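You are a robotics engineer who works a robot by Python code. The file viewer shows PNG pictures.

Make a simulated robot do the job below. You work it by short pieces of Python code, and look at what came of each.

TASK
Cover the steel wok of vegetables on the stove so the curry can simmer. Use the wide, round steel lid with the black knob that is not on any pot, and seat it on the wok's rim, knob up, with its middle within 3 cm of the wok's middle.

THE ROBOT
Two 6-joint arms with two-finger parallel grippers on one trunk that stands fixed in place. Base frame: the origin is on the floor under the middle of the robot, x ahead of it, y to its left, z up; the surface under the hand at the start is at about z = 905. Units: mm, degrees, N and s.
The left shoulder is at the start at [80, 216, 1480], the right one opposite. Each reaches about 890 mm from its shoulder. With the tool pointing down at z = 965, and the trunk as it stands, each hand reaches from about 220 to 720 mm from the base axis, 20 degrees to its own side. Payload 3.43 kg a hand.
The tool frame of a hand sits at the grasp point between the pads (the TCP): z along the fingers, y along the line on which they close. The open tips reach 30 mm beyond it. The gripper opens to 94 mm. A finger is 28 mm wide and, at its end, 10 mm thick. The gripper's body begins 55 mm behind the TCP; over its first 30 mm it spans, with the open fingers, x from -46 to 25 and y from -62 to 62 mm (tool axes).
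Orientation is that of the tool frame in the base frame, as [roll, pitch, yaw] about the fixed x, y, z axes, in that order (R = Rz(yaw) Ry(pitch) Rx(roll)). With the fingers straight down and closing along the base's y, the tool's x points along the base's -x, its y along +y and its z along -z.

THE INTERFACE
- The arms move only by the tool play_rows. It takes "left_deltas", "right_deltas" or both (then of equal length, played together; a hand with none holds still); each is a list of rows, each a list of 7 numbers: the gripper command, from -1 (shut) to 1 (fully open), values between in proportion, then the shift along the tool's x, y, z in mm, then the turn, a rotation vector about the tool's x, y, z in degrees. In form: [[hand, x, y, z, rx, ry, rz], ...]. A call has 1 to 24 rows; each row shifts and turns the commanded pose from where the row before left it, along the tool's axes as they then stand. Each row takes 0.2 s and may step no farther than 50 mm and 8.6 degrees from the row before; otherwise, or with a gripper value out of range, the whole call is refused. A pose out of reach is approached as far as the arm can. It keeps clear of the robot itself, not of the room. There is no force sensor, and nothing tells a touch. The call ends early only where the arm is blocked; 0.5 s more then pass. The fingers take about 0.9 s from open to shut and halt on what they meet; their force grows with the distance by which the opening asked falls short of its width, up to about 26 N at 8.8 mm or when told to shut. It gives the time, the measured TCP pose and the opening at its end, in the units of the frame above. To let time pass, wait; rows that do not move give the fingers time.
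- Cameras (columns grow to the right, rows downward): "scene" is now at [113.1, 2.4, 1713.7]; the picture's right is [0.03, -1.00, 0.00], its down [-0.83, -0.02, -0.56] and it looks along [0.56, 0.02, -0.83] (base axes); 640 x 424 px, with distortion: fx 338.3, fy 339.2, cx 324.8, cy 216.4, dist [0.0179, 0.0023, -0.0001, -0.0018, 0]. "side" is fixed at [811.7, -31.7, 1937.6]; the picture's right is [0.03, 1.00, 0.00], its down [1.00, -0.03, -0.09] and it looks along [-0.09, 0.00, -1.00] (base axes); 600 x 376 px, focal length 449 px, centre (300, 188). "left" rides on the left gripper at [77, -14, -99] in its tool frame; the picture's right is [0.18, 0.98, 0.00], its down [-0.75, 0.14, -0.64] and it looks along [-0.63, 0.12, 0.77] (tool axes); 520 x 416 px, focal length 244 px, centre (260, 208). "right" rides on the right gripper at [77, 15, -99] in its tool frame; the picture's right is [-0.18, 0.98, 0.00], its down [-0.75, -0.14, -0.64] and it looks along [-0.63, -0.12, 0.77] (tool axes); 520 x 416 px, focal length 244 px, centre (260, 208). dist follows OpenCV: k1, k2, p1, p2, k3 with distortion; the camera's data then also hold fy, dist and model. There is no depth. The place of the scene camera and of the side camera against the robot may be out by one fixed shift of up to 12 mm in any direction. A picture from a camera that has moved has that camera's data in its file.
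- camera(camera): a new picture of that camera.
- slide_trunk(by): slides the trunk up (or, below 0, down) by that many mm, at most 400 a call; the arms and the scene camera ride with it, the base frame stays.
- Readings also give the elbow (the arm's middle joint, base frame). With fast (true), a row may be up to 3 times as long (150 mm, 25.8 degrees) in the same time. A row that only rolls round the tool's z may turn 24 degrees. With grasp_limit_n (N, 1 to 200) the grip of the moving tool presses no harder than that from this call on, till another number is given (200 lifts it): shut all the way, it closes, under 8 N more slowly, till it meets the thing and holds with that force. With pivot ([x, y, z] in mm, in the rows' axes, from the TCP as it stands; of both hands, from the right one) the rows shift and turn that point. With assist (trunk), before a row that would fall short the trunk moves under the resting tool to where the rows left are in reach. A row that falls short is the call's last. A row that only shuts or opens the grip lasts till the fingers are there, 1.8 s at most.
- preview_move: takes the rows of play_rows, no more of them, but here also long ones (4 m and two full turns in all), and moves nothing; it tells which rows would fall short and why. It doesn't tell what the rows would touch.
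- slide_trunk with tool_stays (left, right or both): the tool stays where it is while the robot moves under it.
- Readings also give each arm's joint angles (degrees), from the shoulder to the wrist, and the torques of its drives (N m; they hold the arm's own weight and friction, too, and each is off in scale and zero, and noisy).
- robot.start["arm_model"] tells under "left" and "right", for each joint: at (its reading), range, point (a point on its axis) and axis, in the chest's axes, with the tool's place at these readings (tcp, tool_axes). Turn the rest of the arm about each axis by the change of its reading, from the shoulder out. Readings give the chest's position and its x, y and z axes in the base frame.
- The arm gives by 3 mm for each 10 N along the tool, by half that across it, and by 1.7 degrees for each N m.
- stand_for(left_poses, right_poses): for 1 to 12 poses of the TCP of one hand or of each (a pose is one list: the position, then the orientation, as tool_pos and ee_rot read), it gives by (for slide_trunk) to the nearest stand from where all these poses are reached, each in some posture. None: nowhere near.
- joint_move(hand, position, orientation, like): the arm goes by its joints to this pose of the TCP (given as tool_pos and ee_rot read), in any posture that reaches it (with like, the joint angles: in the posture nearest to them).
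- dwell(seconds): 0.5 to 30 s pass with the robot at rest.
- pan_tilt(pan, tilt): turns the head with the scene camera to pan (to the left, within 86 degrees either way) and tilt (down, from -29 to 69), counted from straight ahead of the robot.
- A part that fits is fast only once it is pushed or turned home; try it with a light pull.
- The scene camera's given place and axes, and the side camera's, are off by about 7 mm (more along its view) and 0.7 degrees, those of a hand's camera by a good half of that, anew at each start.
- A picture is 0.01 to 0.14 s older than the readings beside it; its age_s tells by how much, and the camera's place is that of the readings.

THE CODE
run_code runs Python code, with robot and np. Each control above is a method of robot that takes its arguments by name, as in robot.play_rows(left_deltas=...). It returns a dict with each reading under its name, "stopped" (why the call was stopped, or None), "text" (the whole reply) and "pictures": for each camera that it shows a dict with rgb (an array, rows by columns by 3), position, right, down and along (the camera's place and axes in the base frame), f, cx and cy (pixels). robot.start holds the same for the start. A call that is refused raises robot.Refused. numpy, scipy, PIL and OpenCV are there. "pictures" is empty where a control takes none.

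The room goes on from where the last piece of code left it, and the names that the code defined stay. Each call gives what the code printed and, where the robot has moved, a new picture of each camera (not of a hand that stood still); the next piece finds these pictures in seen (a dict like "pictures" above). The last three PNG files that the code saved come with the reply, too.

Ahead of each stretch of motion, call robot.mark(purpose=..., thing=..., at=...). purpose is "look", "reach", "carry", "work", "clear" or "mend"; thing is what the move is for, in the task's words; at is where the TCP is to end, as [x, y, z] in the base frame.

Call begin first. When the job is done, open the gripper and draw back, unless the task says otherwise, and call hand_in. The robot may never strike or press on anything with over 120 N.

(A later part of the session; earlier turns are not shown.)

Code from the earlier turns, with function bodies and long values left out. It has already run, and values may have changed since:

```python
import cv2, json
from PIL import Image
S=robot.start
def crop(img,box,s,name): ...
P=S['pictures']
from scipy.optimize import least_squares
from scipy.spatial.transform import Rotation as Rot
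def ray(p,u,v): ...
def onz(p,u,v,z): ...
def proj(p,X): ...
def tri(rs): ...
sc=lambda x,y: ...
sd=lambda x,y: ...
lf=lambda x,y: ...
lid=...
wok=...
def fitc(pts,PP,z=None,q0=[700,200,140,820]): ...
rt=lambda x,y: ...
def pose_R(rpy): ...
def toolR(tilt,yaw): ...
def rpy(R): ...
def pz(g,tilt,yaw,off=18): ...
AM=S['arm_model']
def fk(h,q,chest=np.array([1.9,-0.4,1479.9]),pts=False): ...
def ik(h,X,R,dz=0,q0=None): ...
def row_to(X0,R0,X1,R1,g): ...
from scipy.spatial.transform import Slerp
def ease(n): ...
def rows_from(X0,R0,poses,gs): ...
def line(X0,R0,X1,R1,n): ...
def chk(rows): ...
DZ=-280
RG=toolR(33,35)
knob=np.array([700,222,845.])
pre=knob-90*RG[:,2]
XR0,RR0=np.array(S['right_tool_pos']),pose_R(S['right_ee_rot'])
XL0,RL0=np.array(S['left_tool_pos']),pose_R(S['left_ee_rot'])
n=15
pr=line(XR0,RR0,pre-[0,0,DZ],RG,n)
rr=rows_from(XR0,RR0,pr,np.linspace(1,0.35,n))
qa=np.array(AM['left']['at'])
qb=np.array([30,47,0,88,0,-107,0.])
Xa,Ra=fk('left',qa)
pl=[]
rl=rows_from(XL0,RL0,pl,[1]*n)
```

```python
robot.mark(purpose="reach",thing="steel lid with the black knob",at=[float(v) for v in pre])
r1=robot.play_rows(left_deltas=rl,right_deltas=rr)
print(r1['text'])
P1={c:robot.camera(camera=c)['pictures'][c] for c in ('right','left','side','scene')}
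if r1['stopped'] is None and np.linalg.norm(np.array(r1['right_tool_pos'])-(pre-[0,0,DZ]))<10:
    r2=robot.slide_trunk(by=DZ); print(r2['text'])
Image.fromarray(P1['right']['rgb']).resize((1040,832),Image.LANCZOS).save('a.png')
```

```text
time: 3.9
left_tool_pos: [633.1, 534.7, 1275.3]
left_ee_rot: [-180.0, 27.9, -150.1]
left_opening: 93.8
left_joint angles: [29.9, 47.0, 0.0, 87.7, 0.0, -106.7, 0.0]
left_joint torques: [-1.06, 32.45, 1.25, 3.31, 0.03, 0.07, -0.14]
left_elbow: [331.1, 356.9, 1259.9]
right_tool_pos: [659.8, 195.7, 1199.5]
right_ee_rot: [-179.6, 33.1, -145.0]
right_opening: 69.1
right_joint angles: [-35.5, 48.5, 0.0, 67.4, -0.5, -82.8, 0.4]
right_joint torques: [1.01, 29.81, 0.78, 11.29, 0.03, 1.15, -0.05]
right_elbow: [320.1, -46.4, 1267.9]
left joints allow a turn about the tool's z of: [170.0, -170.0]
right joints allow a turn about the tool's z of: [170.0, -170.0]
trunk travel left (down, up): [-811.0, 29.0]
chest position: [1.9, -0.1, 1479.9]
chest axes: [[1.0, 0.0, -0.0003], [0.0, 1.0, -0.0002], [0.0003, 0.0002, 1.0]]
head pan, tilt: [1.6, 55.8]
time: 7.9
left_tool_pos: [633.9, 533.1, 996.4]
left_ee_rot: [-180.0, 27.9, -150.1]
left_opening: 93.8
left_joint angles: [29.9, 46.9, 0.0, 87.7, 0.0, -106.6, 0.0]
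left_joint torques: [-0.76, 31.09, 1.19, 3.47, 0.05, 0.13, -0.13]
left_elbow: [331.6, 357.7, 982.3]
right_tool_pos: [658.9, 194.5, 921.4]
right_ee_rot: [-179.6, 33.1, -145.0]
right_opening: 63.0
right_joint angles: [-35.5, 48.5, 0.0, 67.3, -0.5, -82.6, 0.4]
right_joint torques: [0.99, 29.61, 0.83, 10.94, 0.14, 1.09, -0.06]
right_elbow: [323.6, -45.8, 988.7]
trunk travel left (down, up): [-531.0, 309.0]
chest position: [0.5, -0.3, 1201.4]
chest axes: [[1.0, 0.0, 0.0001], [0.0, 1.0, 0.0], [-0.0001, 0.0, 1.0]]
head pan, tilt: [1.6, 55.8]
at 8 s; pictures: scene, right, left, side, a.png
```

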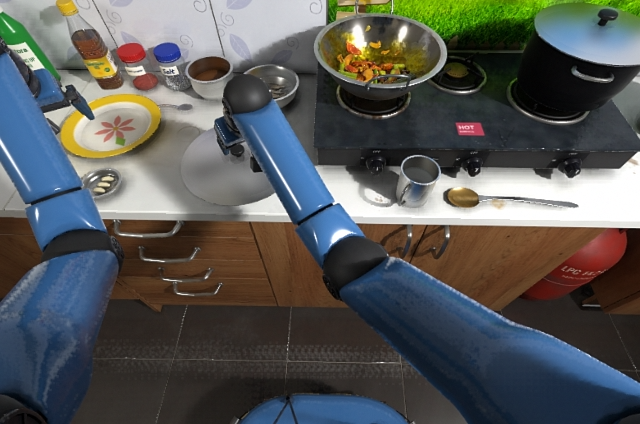

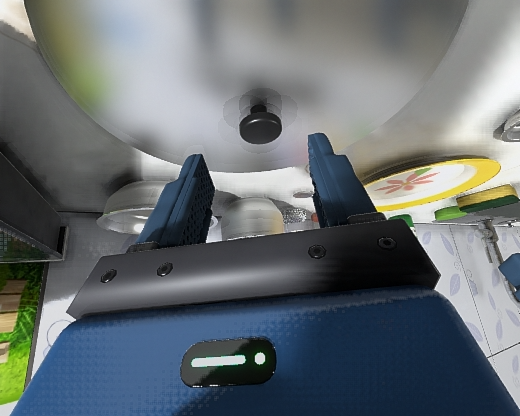

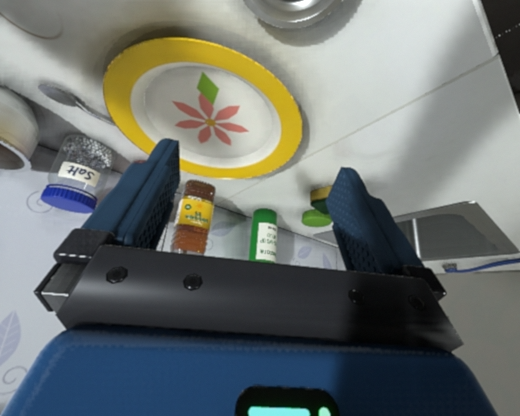

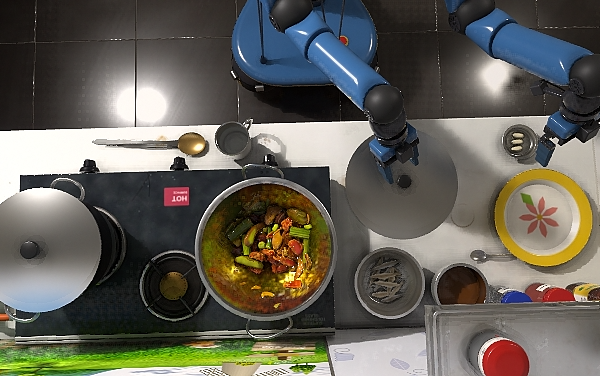

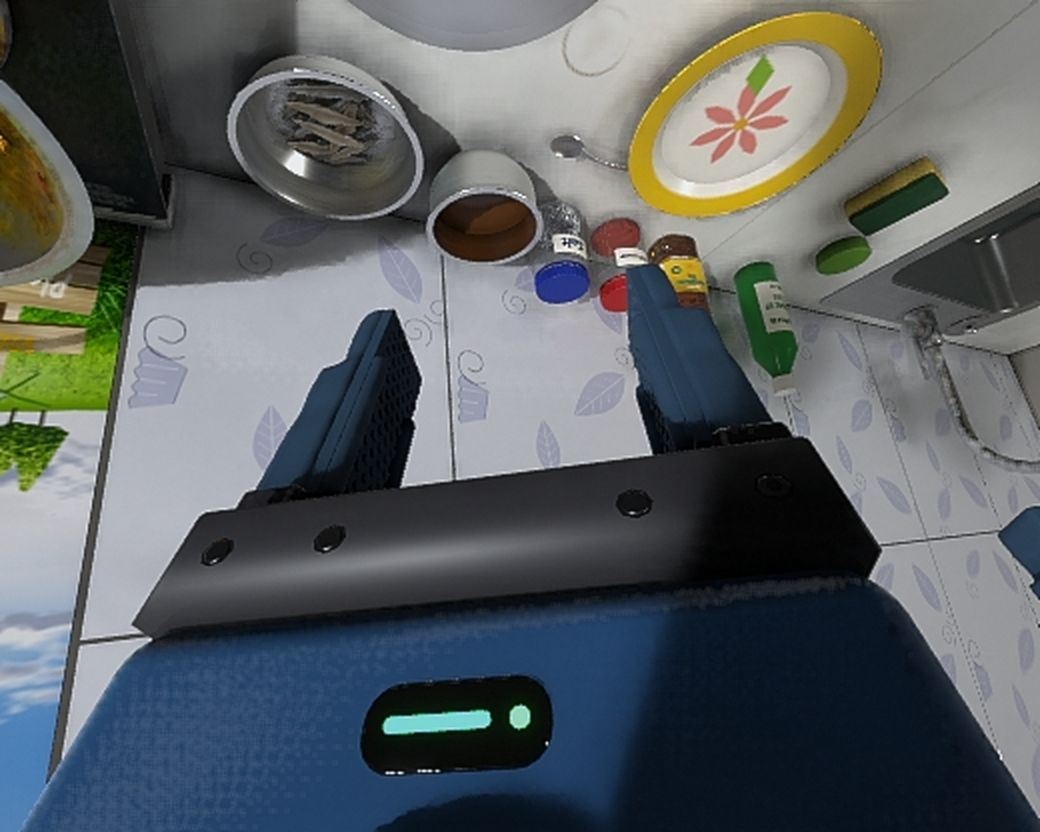

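```python
P2=dict(seen)
crop(P2['right']['rgb'],(170,80,350,220),7,'a.png')
crop(P2['right']['rgb'],(0,0,520,220),3,'b.png')
crop(P2['scene']['rgb'],(160,0,480,220),4,'c.png')
print({k:v for k,v in P2['right'].items() if k!='rgb'})
print(proj(P2['right'],[knob,knob+[0,0,5],knob-[0,0,20]]))
```

```text
{'position': array([553.2, 139.3, 964.4]), 'right': array([-0.4382,  0.8937,  0.0964]), 'down': array([0.3067, 0.0478, 0.9506]), 'along': array([ 0.845,  0.446, -0.295]), 'f': 243.7, 'cx': 260.0, 'cy': 208.0, 'age_s': 0.072}
[[257.6035046  127.83435716]
 [258.18871943 133.17682373]
 [255.34808733 107.24449712]]
at 8 s; pictures: a.png, b.png, c.png
```

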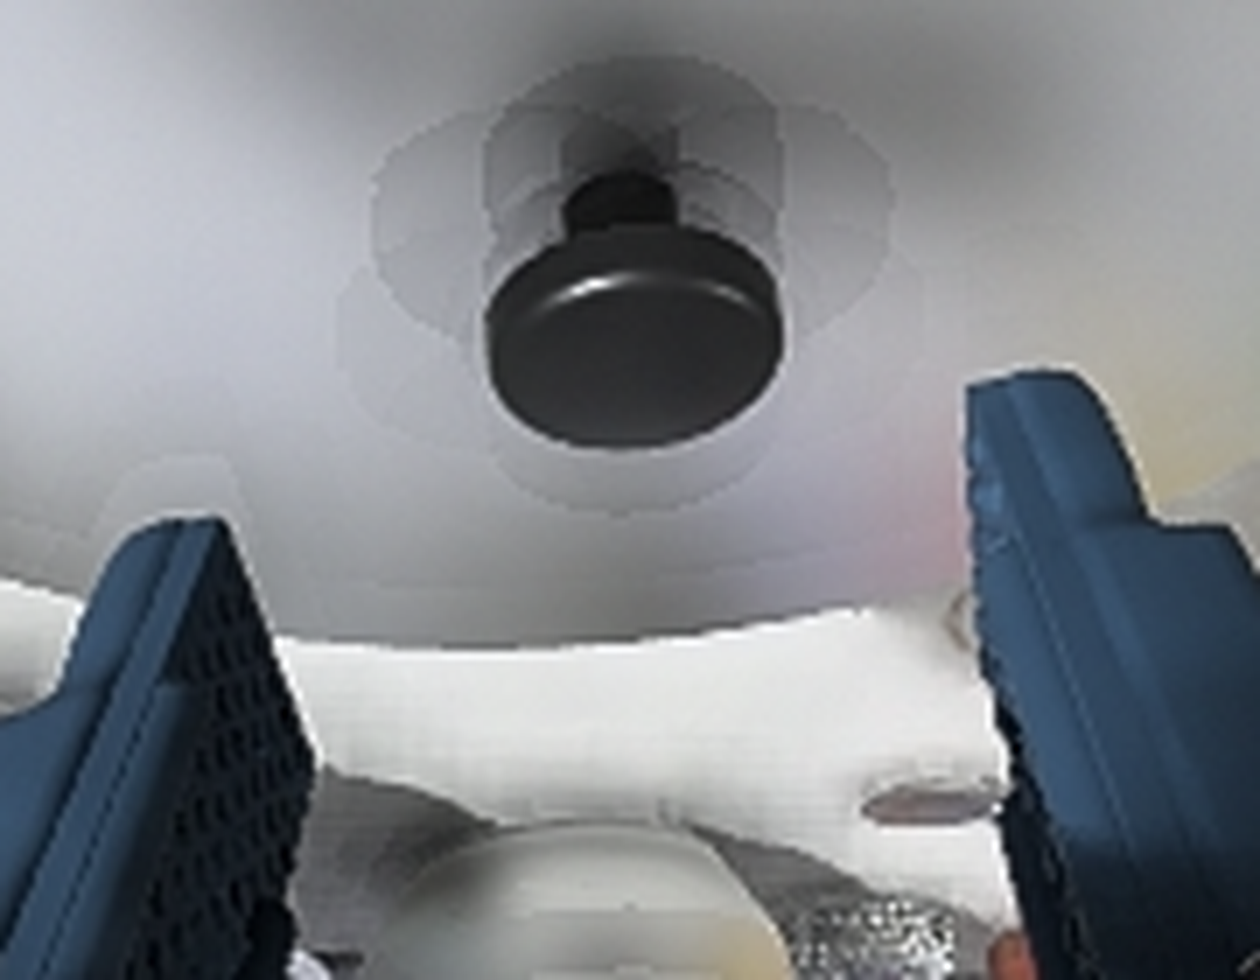

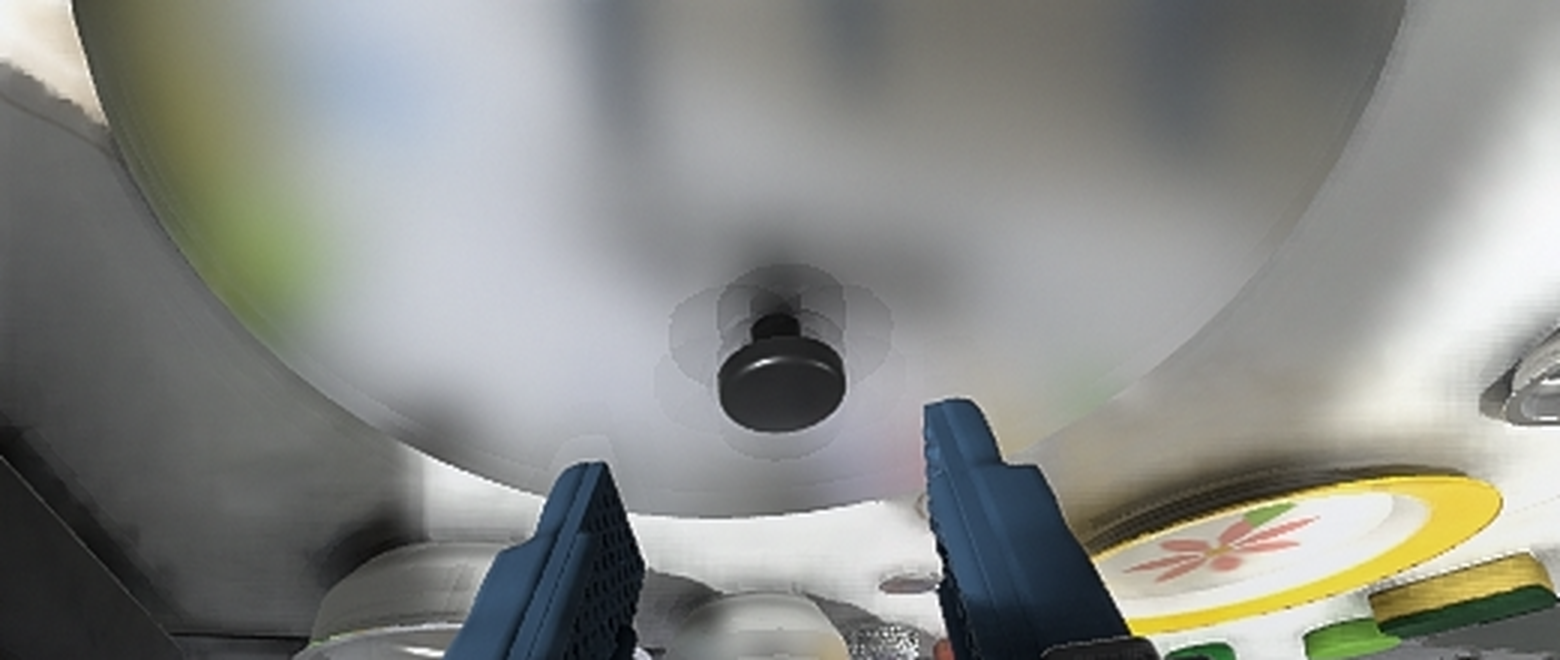

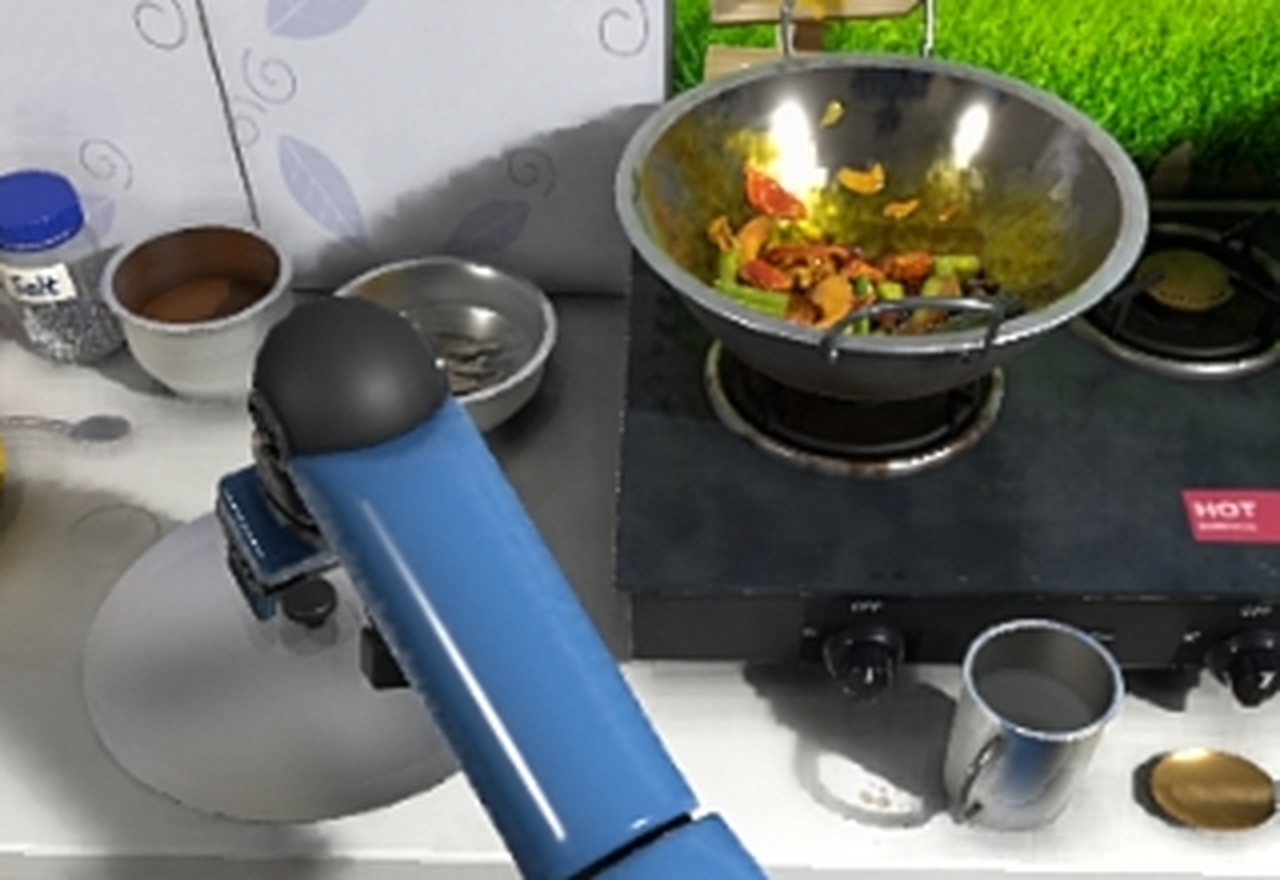

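```python
views={'scene0':('scene',P['scene']),'side':('side',P['side']),'left0':('left',P['left']),'right0':('right',P['right']),
'right1':('right',P1['right']),'right2':('right',P2['right']),'scene2':('scene',P2['scene']),'left2':('left',P2['left'])}
s2=lambda x,y:(160+x/4,y/4); r2a=lambda x,y:(170+x/7,80+y/7); r2b=lambda x,y:(x/3,y/3); r1f=lambda x,y:(x/2,y/2)
circ={'lid':{'scene0':lid['scene'],'side':lid['side'],'left0':lid['left'],
  'right0':[rt(*q) for q in [(890,2),(888,70),(940,170),(1020,203),(1090,208),(1155,203)]],
  'right1':[r1f(*q) for q in [(350,1),(400,32),(475,49),(550,33),(597,2)]],
  'right2':[r2b(*q) for q in [(73,2),(108,127),(180,243),(280,353),(425,456),(540,496),(720,518),(880,500),(1100,405),(1270,255),(1360,135),(1406,3)]],
  'scene2':[s2(*q) for q in [(210,516),(130,570),(83,675),(120,765),(200,808),(290,822),(400,802),(460,772)]]},
 'wok':{'scene0':[sc(*q) for q in [(583,360),(620,270),(710,212),(820,192),(930,207),(1087,390),(1050,470),(980,520),(720,530),(630,455)]],'side':wok['side'],'right0':wok['right'],'left0':wok['left'],
  'right1':[r1f(*q) for q in [(2,80),(55,140),(93,220),(60,268),(3,285)]],
  'scene2':[s2(*q) for q in [(616,190),(650,118),(740,70),(860,54),(1000,75),(1100,135),(1149,220),(1100,297),(1030,334),(900,355),(770,337),(670,280)]]},
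 'bowl':{'scene0':[sc(*q) for q in [(400,338),(522,420),(470,500),(385,528),(277,440),(330,355)]],'side':[sd(*q) for q in [(880,548),(1020,690),(880,835),(737,690)]],'left0':[lf(*q) for q in [(640,495),(770,600),(660,692),(524,590)]],
  'right1':[r1f(*q) for q in [(227,128),(340,219),(424,165),(390,105),(300,68)]]},
 'knob':{'right2':[r2a(*q) for q in [(490,365),(530,425),(620,450),(720,425),(780,355)]]}}
pts={'knobtop':{'scene0':(235+348/16,195+305/16),'side':sd(938,286),'left0':(220+40.8,40+42),'right2':r2a(636,362),'scene2':s2(310,599)},
 'stovec':{'scene0':sc(585,738),'side':sd(636,227),'left0':lf(347,90),'right0':(465,14),'scene2':s2(615,590)},
 'flower':{'side':(539.5,217),'left0':(40+1121/3,120+121/3),'right1':r1f(740,125),'right2':r2b(1218,552),'left2':(211,122),'scene2':(114,128.5)}}
# finger corners: (view, pose, half opening, sx, sy, pixel)
poseR0=(np.array(S['right_tool_pos']),pose_R(S['right_ee_rot'])); poseR2=(np.array(r2['right_tool_pos']),pose_R(r2['right_ee_rot'])); poseL0=(XL0,RL0)
fing=[('right0',poseR0,46.95,1,1,(60+826/3,110+62/3)),('right0',poseR0,46.95,-1,1,(60+822/3,110+185/3)),('right0',poseR0,46.95,1,-1,(60+352/3,110+146/3)),('right0',poseR0,46.95,-1,-1,(60+402/3,110+245/3)),
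('right2',poseR2,31.5,1,1,r2a(967,386)),('right2',poseR2,31.5,1,-1,r2a(220,519)),('right2',poseR2,31.5,-1,-1,r2a(317,765)),
('left0',poseL0,46.9,1,1,(40+903/3,120+145/3)),('left0',poseL0,46.9,-1,1,(40+860/3,120+243/3)),('left0',poseL0,46.9,1,-1,(40+416/3,120+63/3)),('left0',poseL0,46.9,-1,-1,(40+419/3,120+180/3))]
cams=['scene','side','left','right']
def corr(p,e):
    M=np.stack([p['right'],p['down'],p['along']],1); u,_,vt=np.linalg.svd(M); M=u@vt
    M2=M@Rot.from_rotvec(np.radians(e[3:])).as_matrix(); q=dict(p)
    q['position']=np.array(p['position'])+M@e[:3]; q['right'],q['down'],q['along']=M2.T; return q
th=np.linspace(0,2*np.pi,721)
def cres(p,c,uvs):
    C=np.stack([c[0]+c[2]*np.cos(th),c[1]+c[2]*np.sin(th),np.full_like(th,c[3])],1)
    ok=((C-p['position'])@p['along'])>20
    U=proj(p,C[ok]); out=[]
    for uv in uvs:
        i=min(np.argmin(np.linalg.norm(U-uv,axis=1)),len(U)-2); t=U[i+1]-U[i]; t/=np.linalg.norm(t); d=np.array(uv)-U[i]; out.append(t[0]*d[1]-t[1]*d[0])
    return out
def unpack(x):
    E={c:x[6*i:6*i+6] for i,c in enumerate(cams)}
    C={'lid':x[24:28],'wok':x[28:32],'bowl':x[32:36]}
    Q={'knobtop':x[36:39],'stovec':x[39:42],'flower':x[42:45]}
    C['knob']=np.r_[x[36:38],x[45],x[38]-1]
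    return E,C,Q,x[46:48]
def resid(x,verbose=False):
    E,C,Q,fg=unpack(x); V={k:corr(p,E[c]) for k,(c,p) in views.items()}; r=[]
    for c in cams:
        sp,sa=(6,.5) if c in('scene','side') else (2.5,.3)
        r+=list(E[c][:3]/sp)+list(E[c][3:]/sa)
    for nme,d in circ.items():
        for v,uvs in d.items():
            e=np.array(cres(V[v],C[nme],uvs)); r+=list(e/1.0)
            if verbose: print(nme,v,e.round(1))
    for nme,d in pts.items():
        for v,uv in d.items():
            e=proj(V[v],Q[nme])[0]-uv; r+=list(e/.8)
            if verbose: print(nme,v,e.round(1))
    for v,(X,R),ho,sx,sy,uv in fing:
        e=proj(V[v],X+R@np.array([sx*fg[0],sy*ho,fg[1]]))[0]-uv; r+=list(e/1.2)
        if verbose: print('fing',v,e.round(1))
    r+=[(fg[0]-13.5)/1,(fg[1]-29.5)/1]+list((C['lid'][:2]-Q['knobtop'][:2])/.5)
    return np.array(r)
x0=np.r_[np.zeros(24),700,222,141,818,845,-104,144,1025,940,175,86,865,700,222,849,663,36,897,790,560,820,16,13.5,30]
sol=least_squares(resid,x0,loss='soft_l1',diff_step=None,x_scale=1.0,max_nfev=60)
E,C,Q,fg=unpack(sol.x); resid(sol.x,True)
np.set_printoptions(suppress=True,precision=1)
print(E);print(C);print(Q,fg)
cov=np.linalg.inv(sol.jac.T@sol.jac); print(np.sqrt(np.diag(cov))[24:])
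V2=corr(P2['right'],E['right'])
for nme,uv,rad in (('stem foot near',r2a(620,170),6),('head lower edge near',r2a(635,224),C['knob'][2]),('head top edge near',r2a(635,272),C['knob'][2]-1)):
    o,d=ray(V2,*uv); D=np.linalg.norm(Q['knobtop'][:2]-o[:2])-rad; print(nme,o[2]+d[2]*D/np.linalg.norm(d[:2]))
```

```text
lid scene0 [ 0.5  0.7  0.2  0.1 -0.5 -0.4 -0.   0.2 -0.7 -0.1  0.8]
lid side [ 0.5  0.2 -0.2 -0.1  1.   0.8  0.5 -0.3 -0.4  0.7]
lid left0 [ 0.3 -0.8  0.1  2.5  0.8 -0.1 -0.5  0.1 -1.  -0.2  0.3 -0.3 -0. ]
lid right0 [-0.2  1.4  1.5 -0.6 -1.1 -0.4]
lid right1 [-0.2 -0.7 -1.2 -0.5 -0.2]
lid right2 [-0.8  0.7 -1.2 -1.3  1.   0.4  0.3  0.9  0.5  0.3  2.7 -0.3]
lid scene2 [-0.7 -0.   0.2  0.6 -0.3  0.1  0.4  0.5]
wok scene0 [ 0.1 -0.3 -0.5 -0.2  0.3 -0.4 -0.9 -0.9  1.  -1.3]
wok side [ 0.   0.4 -0.4 -0.5 -0.6 -0.3  0.1  0.1 -0.2 -0.  -0.3 -0.4]
wok right0 [ 1.1  0.8  0.8 -0.5  0.4  0.3  0.1  0.1  0.4  0.2 -1.1 -0.8  0.5  1.
  1.1]
wok left0 [-0.7  0.6 -0.3  0.2  0.1  0.2 -0.2 -0.6]
wok right1 [-0.  -0.1  0.8 -0.5  0.1]
wok scene2 [-0.1  0.3  0.3  0.1  0.2 -1.3  0.  -0.7 -0.3  0.3  0.7 -0.8]
bowl scene0 [-0.1  0.3  0.7  2.2 -0.4  0.2]
bowl side [-0.2 -0.1 -0.1 -0.1]
bowl left0 [ 2.4  0.6 -0.1  0.3]
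bowl right1 [-0.5  0.3 -0.  -1.6 -0.4]
knob right2 [-0.3  0.1  1.   0.7 -0.6]
knobtop scene0 [-0.1  0.3]
knobtop side [ 0.  -0.1]
knobtop left0 [-0.3 -0.6]
knobtop right2 [0.4 0.8]
knobtop scene2 [-0.6 -0.9]
stovec scene0 [-0.4 -0.7]
stovec side [0.1 0.3]
stovec left0 [ 0.1 -1. ]
stovec right0 [-0.1  0.3]
stovec scene2 [ 0.1 -0. ]
flower side [ 0.1 -0. ]
flower left0 [0.7 0.1]
flower right1 [0.6 0.8]
flower right2 [-0.1 -0.7]
flower left2 [-0.5  0.2]
flower scene2 [0.9 0.9]
fing right0 [0.8 2.6]
fing right0 [1.5 0.3]
fing right0 [3.1 1.4]
fing right0 [1.2 2. ]
fing right2 [-3.5 -0.7]
fing right2 [-1.9 -1.5]
fing right2 [-2.7 -1.8]
fing left0 [-1.3 -1. ]
fing left0 [-2.1 -0. ]
fing left0 [0.8 0.5]
fing left0 [1.  0.6]
{'scene': array([ 1. , -2.2, -4.7, -0.3,  0.2,  0.6]), 'side': array([ -2.2,  -3. , -12.2,   0.3,  -0.1,  -0.1]), 'left': array([ 0.9, -0.5,  0.9,  0.1,  0.5,  0.6]), 'right': array([ 1.3,  3.2, -2.4, -0. ,  0.2, -0. ])}
{'lid': array([693.7, 223.4, 141.1, 821.6]), 'wok': array([ 839.7, -106.4,  145.4, 1025.5]), 'bowl': array([935.6, 173.3,  84.3, 866.7]), 'knob': array([693.9, 223.3,  16.8, 855.1])}
{'knobtop': array([693.9, 223.3, 856.1]), 'stovec': array([659.5,  36.7, 898.4]), 'flower': array([789.2, 564. , 824.2])} [13.  29.3]
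[1.1 0.9 0.5 1.3 1.2 0.9 0.5 1.4 2.5 1.5 0.8 3.  1.2 1.  1.3 1.2 1.  1.8
 1.8 1.8 2.  0.7 0.4 0.9]
stem foot near 834.4737274751978
head lower edge near 850.418939280628
head top edge near 855.4579955264802
at 8 s; pictures: none, as the robot has not moved
```

```python
c=robot.camera(camera='right'); print(c['text'])
for nme,(X,R),p in (('0',poseR0,P['right']),('2',poseR2,P2['right']),('1',(np.array(r1['right_tool_pos']),pose_R(r1['right_ee_rot'])),P1['right'])):
    print(nme,R.T@(p['position']-X),np.round(R.T@p['along']*1000),np.round(R.T@p['right']*1000))
print({k:v for k,v in c['pictures']['right'].items() if k!='rgb'})
```

```text
taken
0 [  77.8   13.1 -100.6] [-631. -119.  767.] [-184.  983.    0.]
2 [  75.6   14.7 -100.7] [-633. -114.  766.] [-181.  983.   -4.]
1 [  77.9   14.3 -101.6] [-632. -116.  767.] [-181.  983.   -1.]
{'position': array([553.2, 139.3, 964.4]), 'right': array([-0.4,  0.9,  0.1]), 'down': array([0.3, 0. , 1. ]), 'along': array([ 0.8,  0.4, -0.3]), 'f': 243.7, 'cx': 260.0, 'cy': 208.0, 'age_s': 0.072}
at 8 s; pictures: none, as the robot has not moved
```

```python
camT={'position':np.array([77.1,14.5,-100.]),'along':np.array([-.632,-.1165,.766]),'right':np.array([-.182,.983,-.001]),'down':np.array([-.753,-.140,-.643]),'f':243.7,'cx':260.,'cy':208.}
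def rf(e):
    p=corr(camT,e); r=list(e[:3]/2.5)+list(e[3:]/.3)
    for v,_,ho,sx,sy,uv in fing:
        if v.startswith('right'): r+=list((proj(p,np.array([sx*13,sy*ho,29.5]))[0]-uv)/.8)
    return np.array(r)
sf=least_squares(rf,np.zeros(6)); print(sf.x,sf.fun[6:]*.8); camC=corr(camT,sf.x)
dist=np.linalg.norm(Q['knobtop']-V2['position']); o,d=ray(camC,*r2a(636,364)); kt=o+d*dist
print('knob top in tool',kt,' via bundle/reading',poseR2[1].T@(Q['knobtop']-poseR2[0]),' via commanded',RG.T@(Q['knobtop']-pre))
```

```text
[ 1.1  3.4 -1.1 -0.1 -0.  -0. ] [ 0.1  0.4  0.8 -1.2  0.3 -0.3 -1.1  0.7 -0.4  0.8  0.6  0.1 -0.3 -0.3]
knob top in tool [-1.2  1.9 81.1]  via bundle/reading [-2.2  4.  79.4]  via commanded [-2.5  4.5 78.4]
at 8 s; pictures: none, as the robot has not moved
```

```python
XG=pre+RG@np.array([-2.5,2.5,63.5])
robot.mark(purpose="reach",thing="steel lid with the black knob",at=[float(v) for v in XG])
rows=rows_from(pre,RG,line(pre,RG,XG,RG,6),[0.35]*6)
r3=robot.play_rows(right_deltas=rows); print(XG); print(r3['text'])
p=robot.camera(camera='right')['pictures']['right']
crop(p['rgb'],(170,90,350,250),6,'a.png')
print(proj(camC,np.array([1.,0,16.9])))
```

```text
[688.5 217.  868.6]
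time: 9.4
left_tool_pos: [633.4, 533.5, 995.0]
left_ee_rot: [-180.0, 27.9, -150.1]
left_opening: 93.8
left_joint angles: [29.9, 46.9, 0.0, 87.7, 0.0, -106.6, 0.0]
left_joint torques: [-0.58, 31.95, 1.1, 3.15, 0.05, 0.07, -0.12]
left_elbow: [331.6, 357.7, 982.3]
right_tool_pos: [687.5, 218.1, 869.6]
right_ee_rot: [-179.6, 33.1, -145.0]
right_opening: 63.0
right_joint angles: [-35.7, 54.1, 0.0, 46.5, -0.7, -67.5, 0.8]
right_joint torques: [1.16, 30.99, 0.86, 11.21, 0.16, 0.86, -0.07]
right_elbow: [334.8, -33.0, 1020.5]
right joints allow a turn about the tool's z of: [170.0, -170.0]
trunk travel left (down, up): [-531.0, 309.0]
chest position: [0.4, -0.5, 1201.4]
chest axes: [[1.0, 0.0, -0.0004], [0.0, 1.0, -0.0001], [0.0004, 0.0001, 1.0]]
head pan, tilt: [1.6, 55.8]
[[257.2 174.1]]
at 9 s; pictures: scene, right, side, a.png
```

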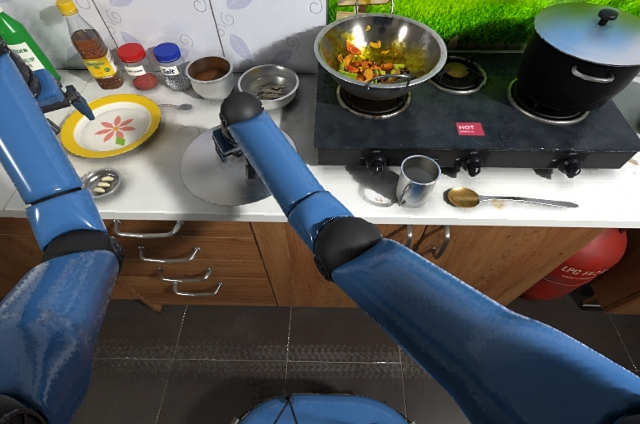

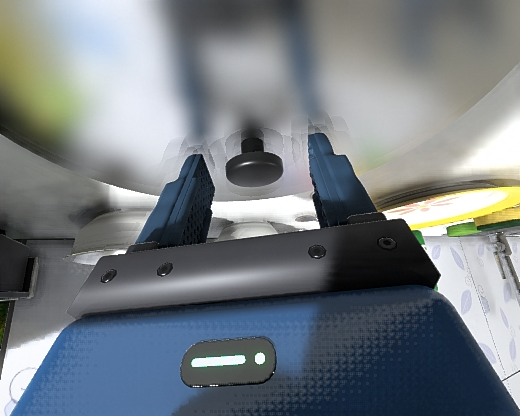

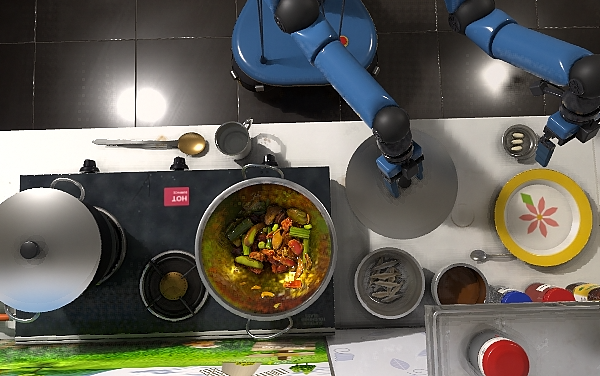

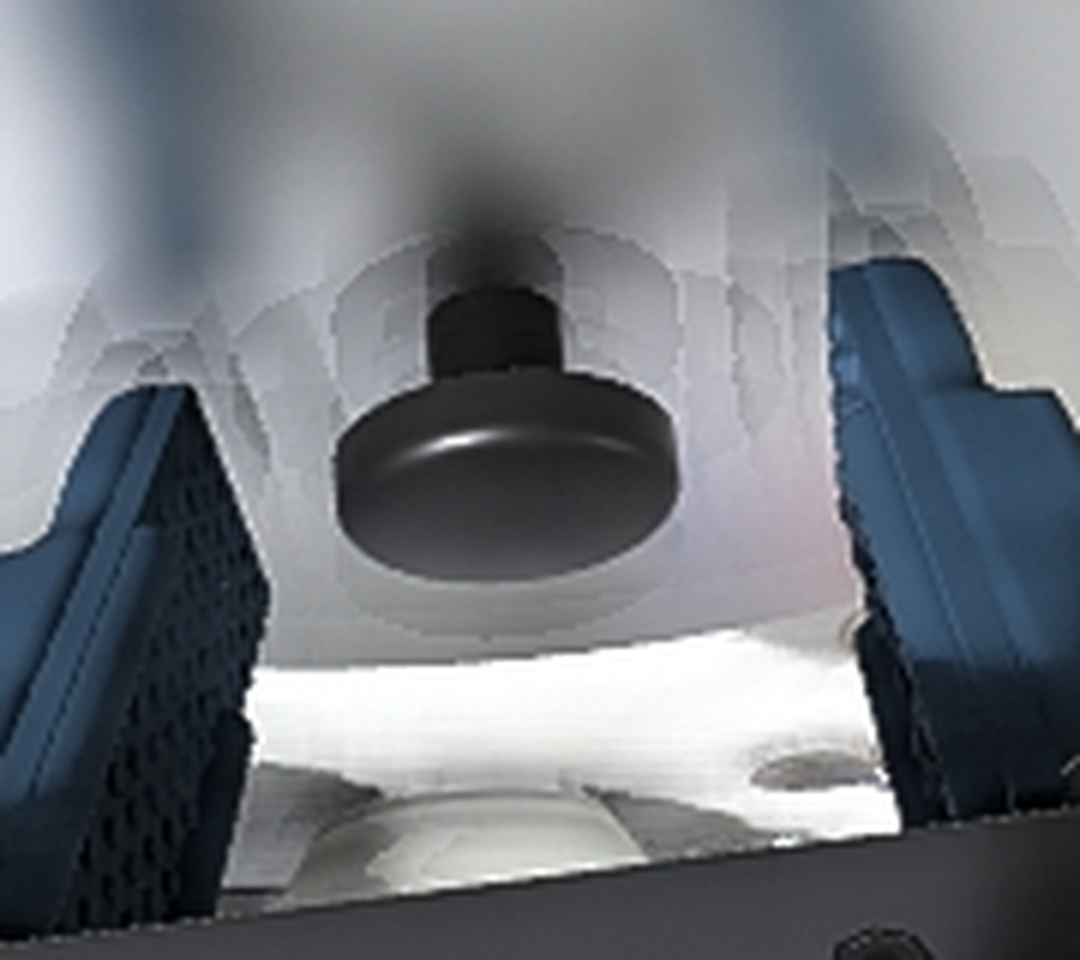

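```python
r4=robot.play_rows(right_deltas=[[-1,0,0,0,0,0,0]]); print(r4['text'])
p=robot.camera(camera='right')['pictures']['right']; P4=p
crop(p['rgb'],(170,90,350,250),6,'a.png')
V={k:corr(pp,E[c]) for k,(c,pp) in views.items()}
print('near handle',tri([ray(V['scene0'],*sc(835,540)),ray(V['side'],*sd(372,222)),ray(V['right0'],*rt(585,125)),ray(V['scene2'],*s2(925,303))]))
print('far handle',tri([ray(V['scene0'],*sc(820,107)),ray(V['side'],*sd(398,912))]))
```

```text
time: 10.5
left_tool_pos: [633.1, 533.4, 995.2]
left_ee_rot: [-180.0, 27.9, -150.1]
left_opening: 93.8
left_joint angles: [29.9, 46.9, 0.0, 87.7, 0.0, -106.6, 0.0]
left_joint torques: [-0.39, 31.54, 1.25, 3.28, 0.05, 0.07, -0.13]
left_elbow: [331.6, 357.7, 982.3]
right_tool_pos: [687.1, 217.4, 868.2]
right_ee_rot: [-179.6, 33.0, -144.9]
right_opening: 33.1
right_joint angles: [-35.7, 54.1, 0.0, 46.5, -0.7, -67.6, 0.7]
right_joint torques: [0.75, 31.04, 1.09, 11.72, 0.11, 0.96, -0.03]
right_elbow: [334.8, -33.0, 1020.5]
right joints allow a turn about the tool's z of: [170.0, -170.0]
trunk travel left (down, up): [-531.0, 309.0]
chest position: [0.0, -0.7, 1201.4]
chest axes: [[1.0, 0.0, -0.0001], [0.0, 1.0, 0.0], [0.0001, 0.0, 1.0]]
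head pan, tilt: [1.6, 55.8]
near handle (array([ 677.6, -107.5, 1056.4]), [np.float64(12.470978917441263), np.float64(2.5204036261483918), np.float64(10.227933756235908), np.float64(7.523051796029406)])
far handle (array([1010.5, -100.7, 1067.4]), [np.float64(1.0888633752079566), np.float64(1.0888633752079717)])
at 11 s; pictures: scene, right, side, a.png
```

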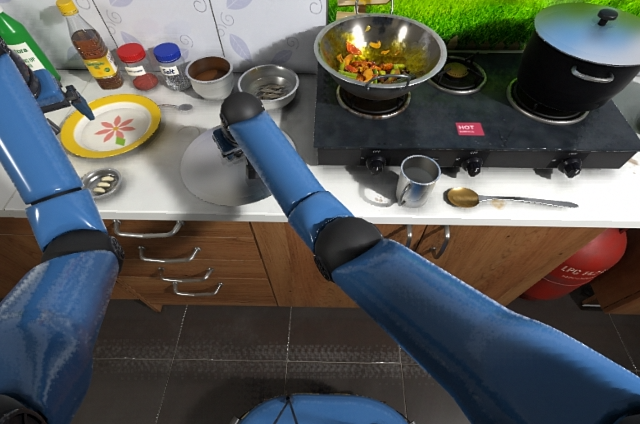

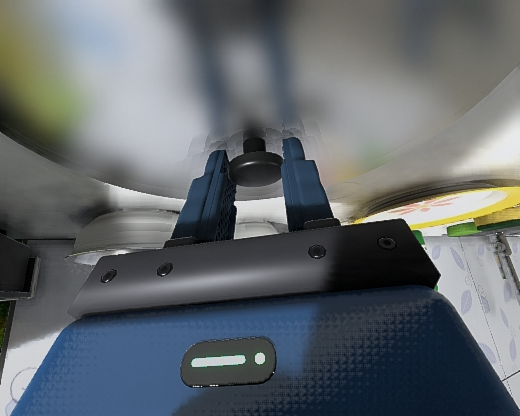

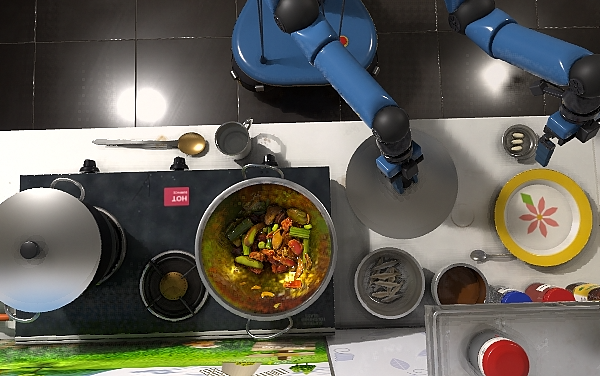

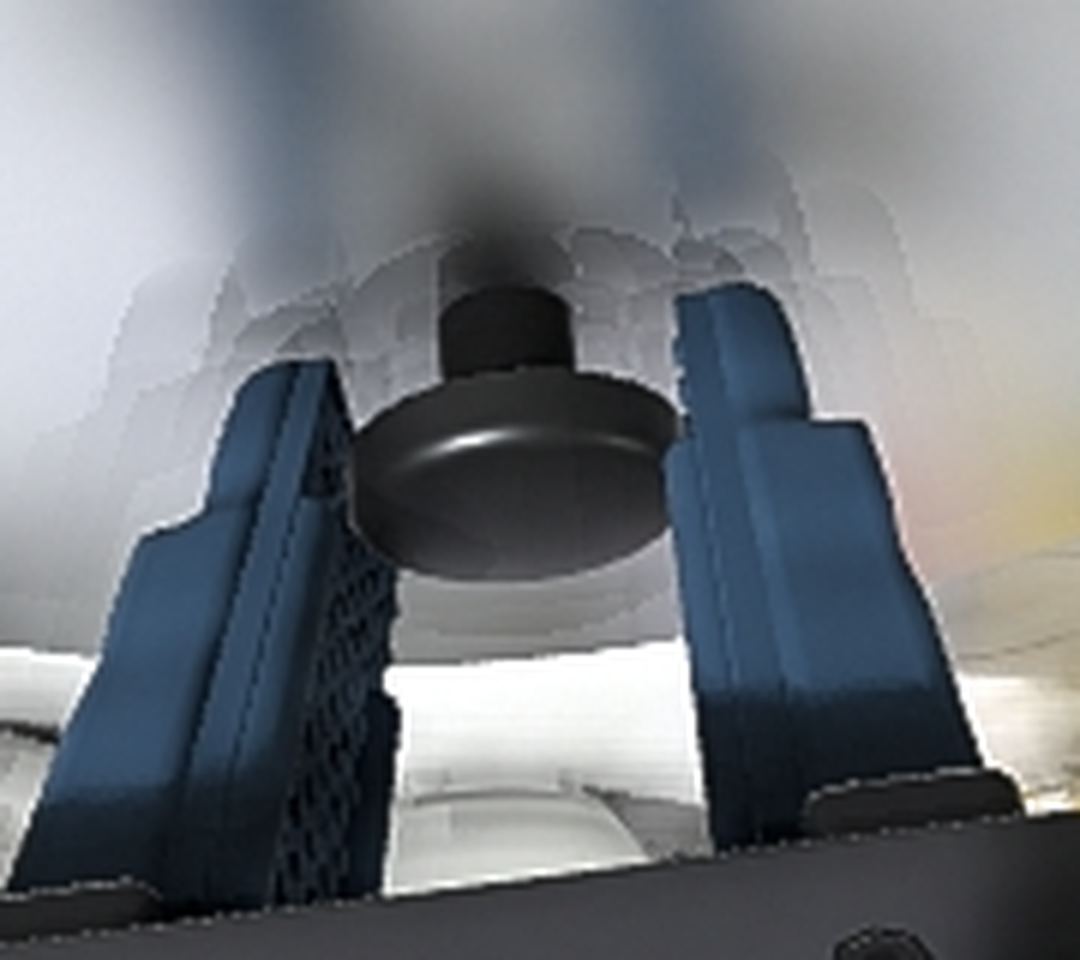

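```python
from scipy.interpolate import BSpline
L0=np.array([694.4,222.5,821.6]); offT=RG.T@(L0-XG)      # lid centre (rim plane) in the tool frame
W=np.array([839.7,-106.4,1025.5]); YW=15
cp=np.array([L0,L0+[0,0,120],[696,218,1075],[725,150,1118],[795,-10,1118],[836,-98,1112],W+[0,0,40]])
k=3; kn=np.r_[[0]*k,np.linspace(0,1,len(cp)-k+1),[1]*k]; sp=BSpline(kn,cp,k)
u=np.linspace(0,1,600); pp=sp(u); s=np.r_[0,np.cumsum(np.linalg.norm(np.diff(pp,axis=0),axis=1))]
n=24; ss=ease(n)*s[-1]; Ls=np.stack([np.interp(ss,s,pp[:,i]) for i in range(3)],1)
poses=[]
for L in Ls:
    f=np.clip((L0[1]-L[1])/(L0[1]-W[1]),0,1); R=toolR(33,35+(YW-35)*f); poses.append((L-R@offT,R))
rows=rows_from(XG,RG,poses,[-1]*n); print(offT,chk(rows))
obst=[W+[145.4*np.cos(a),145.4*np.sin(a),0] for a in np.linspace(0,6.28,90)]
hand=[np.array([672+18*(abs(t))**3,-111+43*t,1068]) for t in np.linspace(-1,1,15)]+[np.array([1010-18*abs(t)**3,-101+43*t,1068]) for t in np.linspace(-1,1,15)]
def clr(L,O):
    O=np.array(O); return np.min(np.hypot(np.maximum(np.linalg.norm(O[:,:2]-L[:2],axis=1)-141,0),O[:,2]-L[2]))
q=np.array(r4['right_joint angles'])
for L,(X,R) in zip(Ls,poses):
    q,e=ik('right',X,R,-278.5,q); print(L.round(),round(clr(L,obst)),round(clr(L,hand)),q,e)
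pv=robot.preview_move(right_deltas=rows)['text']; print(pv)
if 'every row is in reach' in pv and min(clr(L,obst) for L in Ls)>30 and min(clr(L,hand) for L in Ls)>12:
    XH,RH=poses[-1]
    robot.mark(purpose="carry",thing="steel lid with the black knob",at=[float(v) for v in W-RH@offT])
    r5=robot.play_rows(right_deltas=rows); print(XH); print(r5['text'])
```

```text
[18.9  1.1 43.8] (24, np.float64(40.3), np.float64(2.2))
[694. 222. 824.] 214 286 [-35.6  54.1   0.   46.9  -0.3 -68.    0.6] 0.0
[694. 222. 832.] 207 279 [-35.6  54.2   0.   48.   -0.3 -69.3   0.6] 0.0
[694. 222. 845.] 194 268 [-35.6  54.6   0.   49.6  -0.3 -71.2   0.6] 0.0
[694. 222. 863.] 178 253 [-35.6  55.3   0.   51.4  -0.3 -73.8   0.6] 0.0
[695. 222. 886.] 157 235 [-35.6  56.4   0.   53.3  -0.3 -76.8   0.6] 0.0
[695. 222. 913.] 134 215 [-35.5  58.    0.   55.   -0.3 -80.1   0.5] 0.0
[695. 221. 943.] 109 193 [-35.4  60.2   0.   56.3  -0.3 -83.5   0.5] 0.0
[696. 219. 977.] 85 172 [-35.3  62.9   0.   57.1  -0.3 -87.    0.4] 0.0
[ 697.  215. 1014.] 66 152 [-35.   66.1   0.   57.1  -0.2 -90.3   0.4] 0.0
[ 701.  207. 1051.] 62 135 [-34.3  69.8   0.   56.7  -0.1 -93.4   0.2] 0.0
[ 709.  189. 1085.] 70 117 [-32.7  73.1   0.   56.2   0.1 -96.3  -0.2] 0.0
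[ 722.  157. 1105.] 80 94 [-29.9  74.6   0.   56.8   0.6 -98.5  -0.8] 0.0
[ 738.  120. 1113.] 88 70 [-26.7  75.    0.   57.7   1.2 -99.7  -1.6] 0.0
[ 754.   84. 1116.] 91 54 [ -23.4   75.2    0.    57.9    1.8 -100.2   -2.3] 0.0
[ 770.   48. 1117.] 92 49 [ -20.2   75.5    0.    57.4    2.3 -100.    -3.1] 0.0
[ 785.   15. 1117.] 92 49 [-17.3  76.    0.   56.1   2.8 -99.3  -3.8] 0.0
[ 798.  -16. 1116.] 91 48 [-14.5  76.8   0.   54.2   3.3 -98.1  -4.5] 0.0
[ 811.  -44. 1114.] 89 46 [-12.1  77.6   0.   51.8   3.7 -96.6  -5.2] 0.0
[ 822.  -68. 1109.] 83 41 [-10.1  78.1   0.   49.4   4.  -94.8  -5.8] 0.0
[ 831.  -86. 1100.] 74 32 [ -8.5  78.1   0.   47.6   4.2 -93.   -6.2] 0.0
[ 836.  -98. 1087.] 62 21 [ -7.5  77.3   0.   46.9   4.3 -91.5  -6.6] 0.0
[ 839. -104. 1076.] 50 14 [ -7.1  76.3   0.   46.9   4.4 -90.5  -6.7] 0.0
[ 839. -106. 1068.] 43 13 [ -6.9  75.5   0.   47.1   4.4 -89.9  -6.8] 0.0
[ 840. -106. 1066.] 40 14 [ -6.9  75.2   0.   47.2   4.4 -89.8  -6.8] 0.0
every row is in reach
[ 832.2 -109.6 1112.5]
time: 16.3
left_tool_pos: [633.8, 533.4, 994.6]
left_ee_rot: [-180.0, 27.9, -150.2]
left_opening: 93.8
left_joint angles: [29.9, 46.9, 0.0, 87.7, 0.0, -106.6, 0.0]
left_joint torques: [-0.72, 31.74, 1.12, 2.99, 0.02, 0.06, -0.13]
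left_elbow: [331.6, 357.7, 982.3]
right_tool_pos: [831.0, -109.3, 1113.9]
right_ee_rot: [179.9, 32.8, -165.3]
right_opening: 33.1
right_joint angles: [-6.9, 75.6, 0.0, 46.9, 4.4, -89.9, -6.7]
right_joint torques: [0.98, 37.18, 0.64, 12.4, 0.25, 1.35, -0.08]
right_elbow: [437.3, -170.6, 1144.7]
right joints allow a turn about the tool's z of: [180.0, -160.0]
trunk travel left (down, up): [-531.0, 309.0]
chest position: [0.8, -0.6, 1201.4]
chest axes: [[1.0, 0.0, -0.0008], [0.0, 1.0, -0.0001], [0.0008, 0.0001, 1.0]]
head pan, tilt: [1.6, 55.8]
at 16 s; pictures: scene, right, side
```

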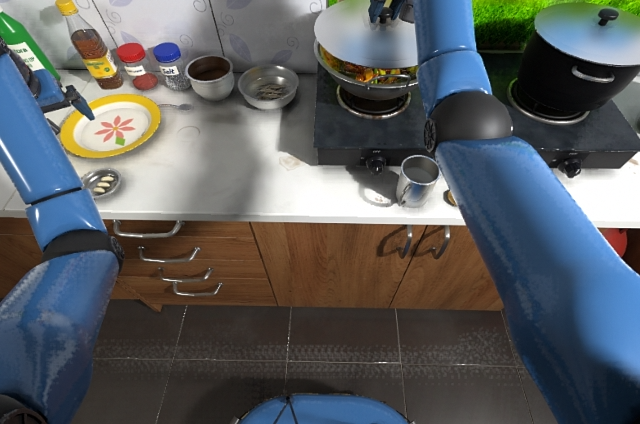

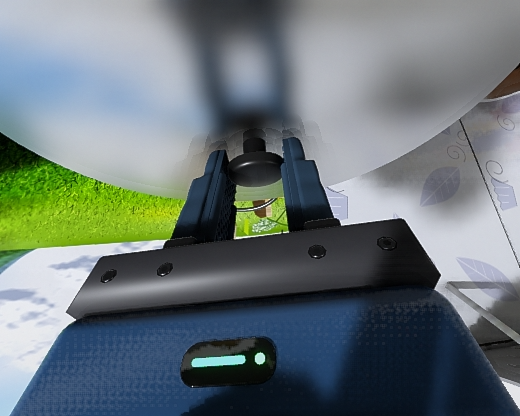

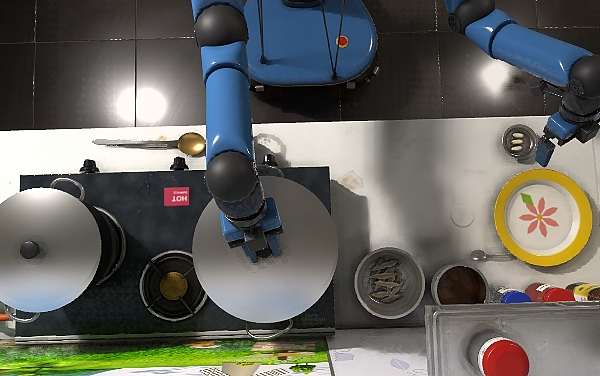

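```python
P5=dict(seen)
def overlay(p,cam,circles,box,s,name):
    v=corr(p,E[cam]); im=np.array(Image.fromarray(p['rgb']).crop(box).resize(((box[2]-box[0])*s,(box[3]-box[1])*s),Image.LANCZOS))
    for c,col in circles:
        a=np.linspace(0,2*np.pi,72,endpoint=False); U=proj(v,np.stack([c[0]+c[2]*np.cos(a),c[1]+c[2]*np.sin(a),np.full_like(a,c[3])],1))
        for uu in U: cv2.circle(im,(int(round((uu[0]-box[0])*s)),int(round((uu[1]-box[1])*s))),2,col,-1)
    Image.fromarray(im).save(name)
cs=[([W[0],W[1],141.1,W[2]+40],(255,0,0)),(C['wok'],(0,255,255))]
overlay(P5['side'],'side',cs,(175,150,355,345),5,'a.png')
overlay(P5['scene'],'scene',cs,(295,0,455,120),7,'b.png')
d=np.concatenate([P4['rgb'][:230],P5['right']['rgb'][:230]],0); Image.fromarray(d).resize((1040,920)).save('c.png')
```

```text
at 16 s; pictures: a.png, b.png, c.png
```

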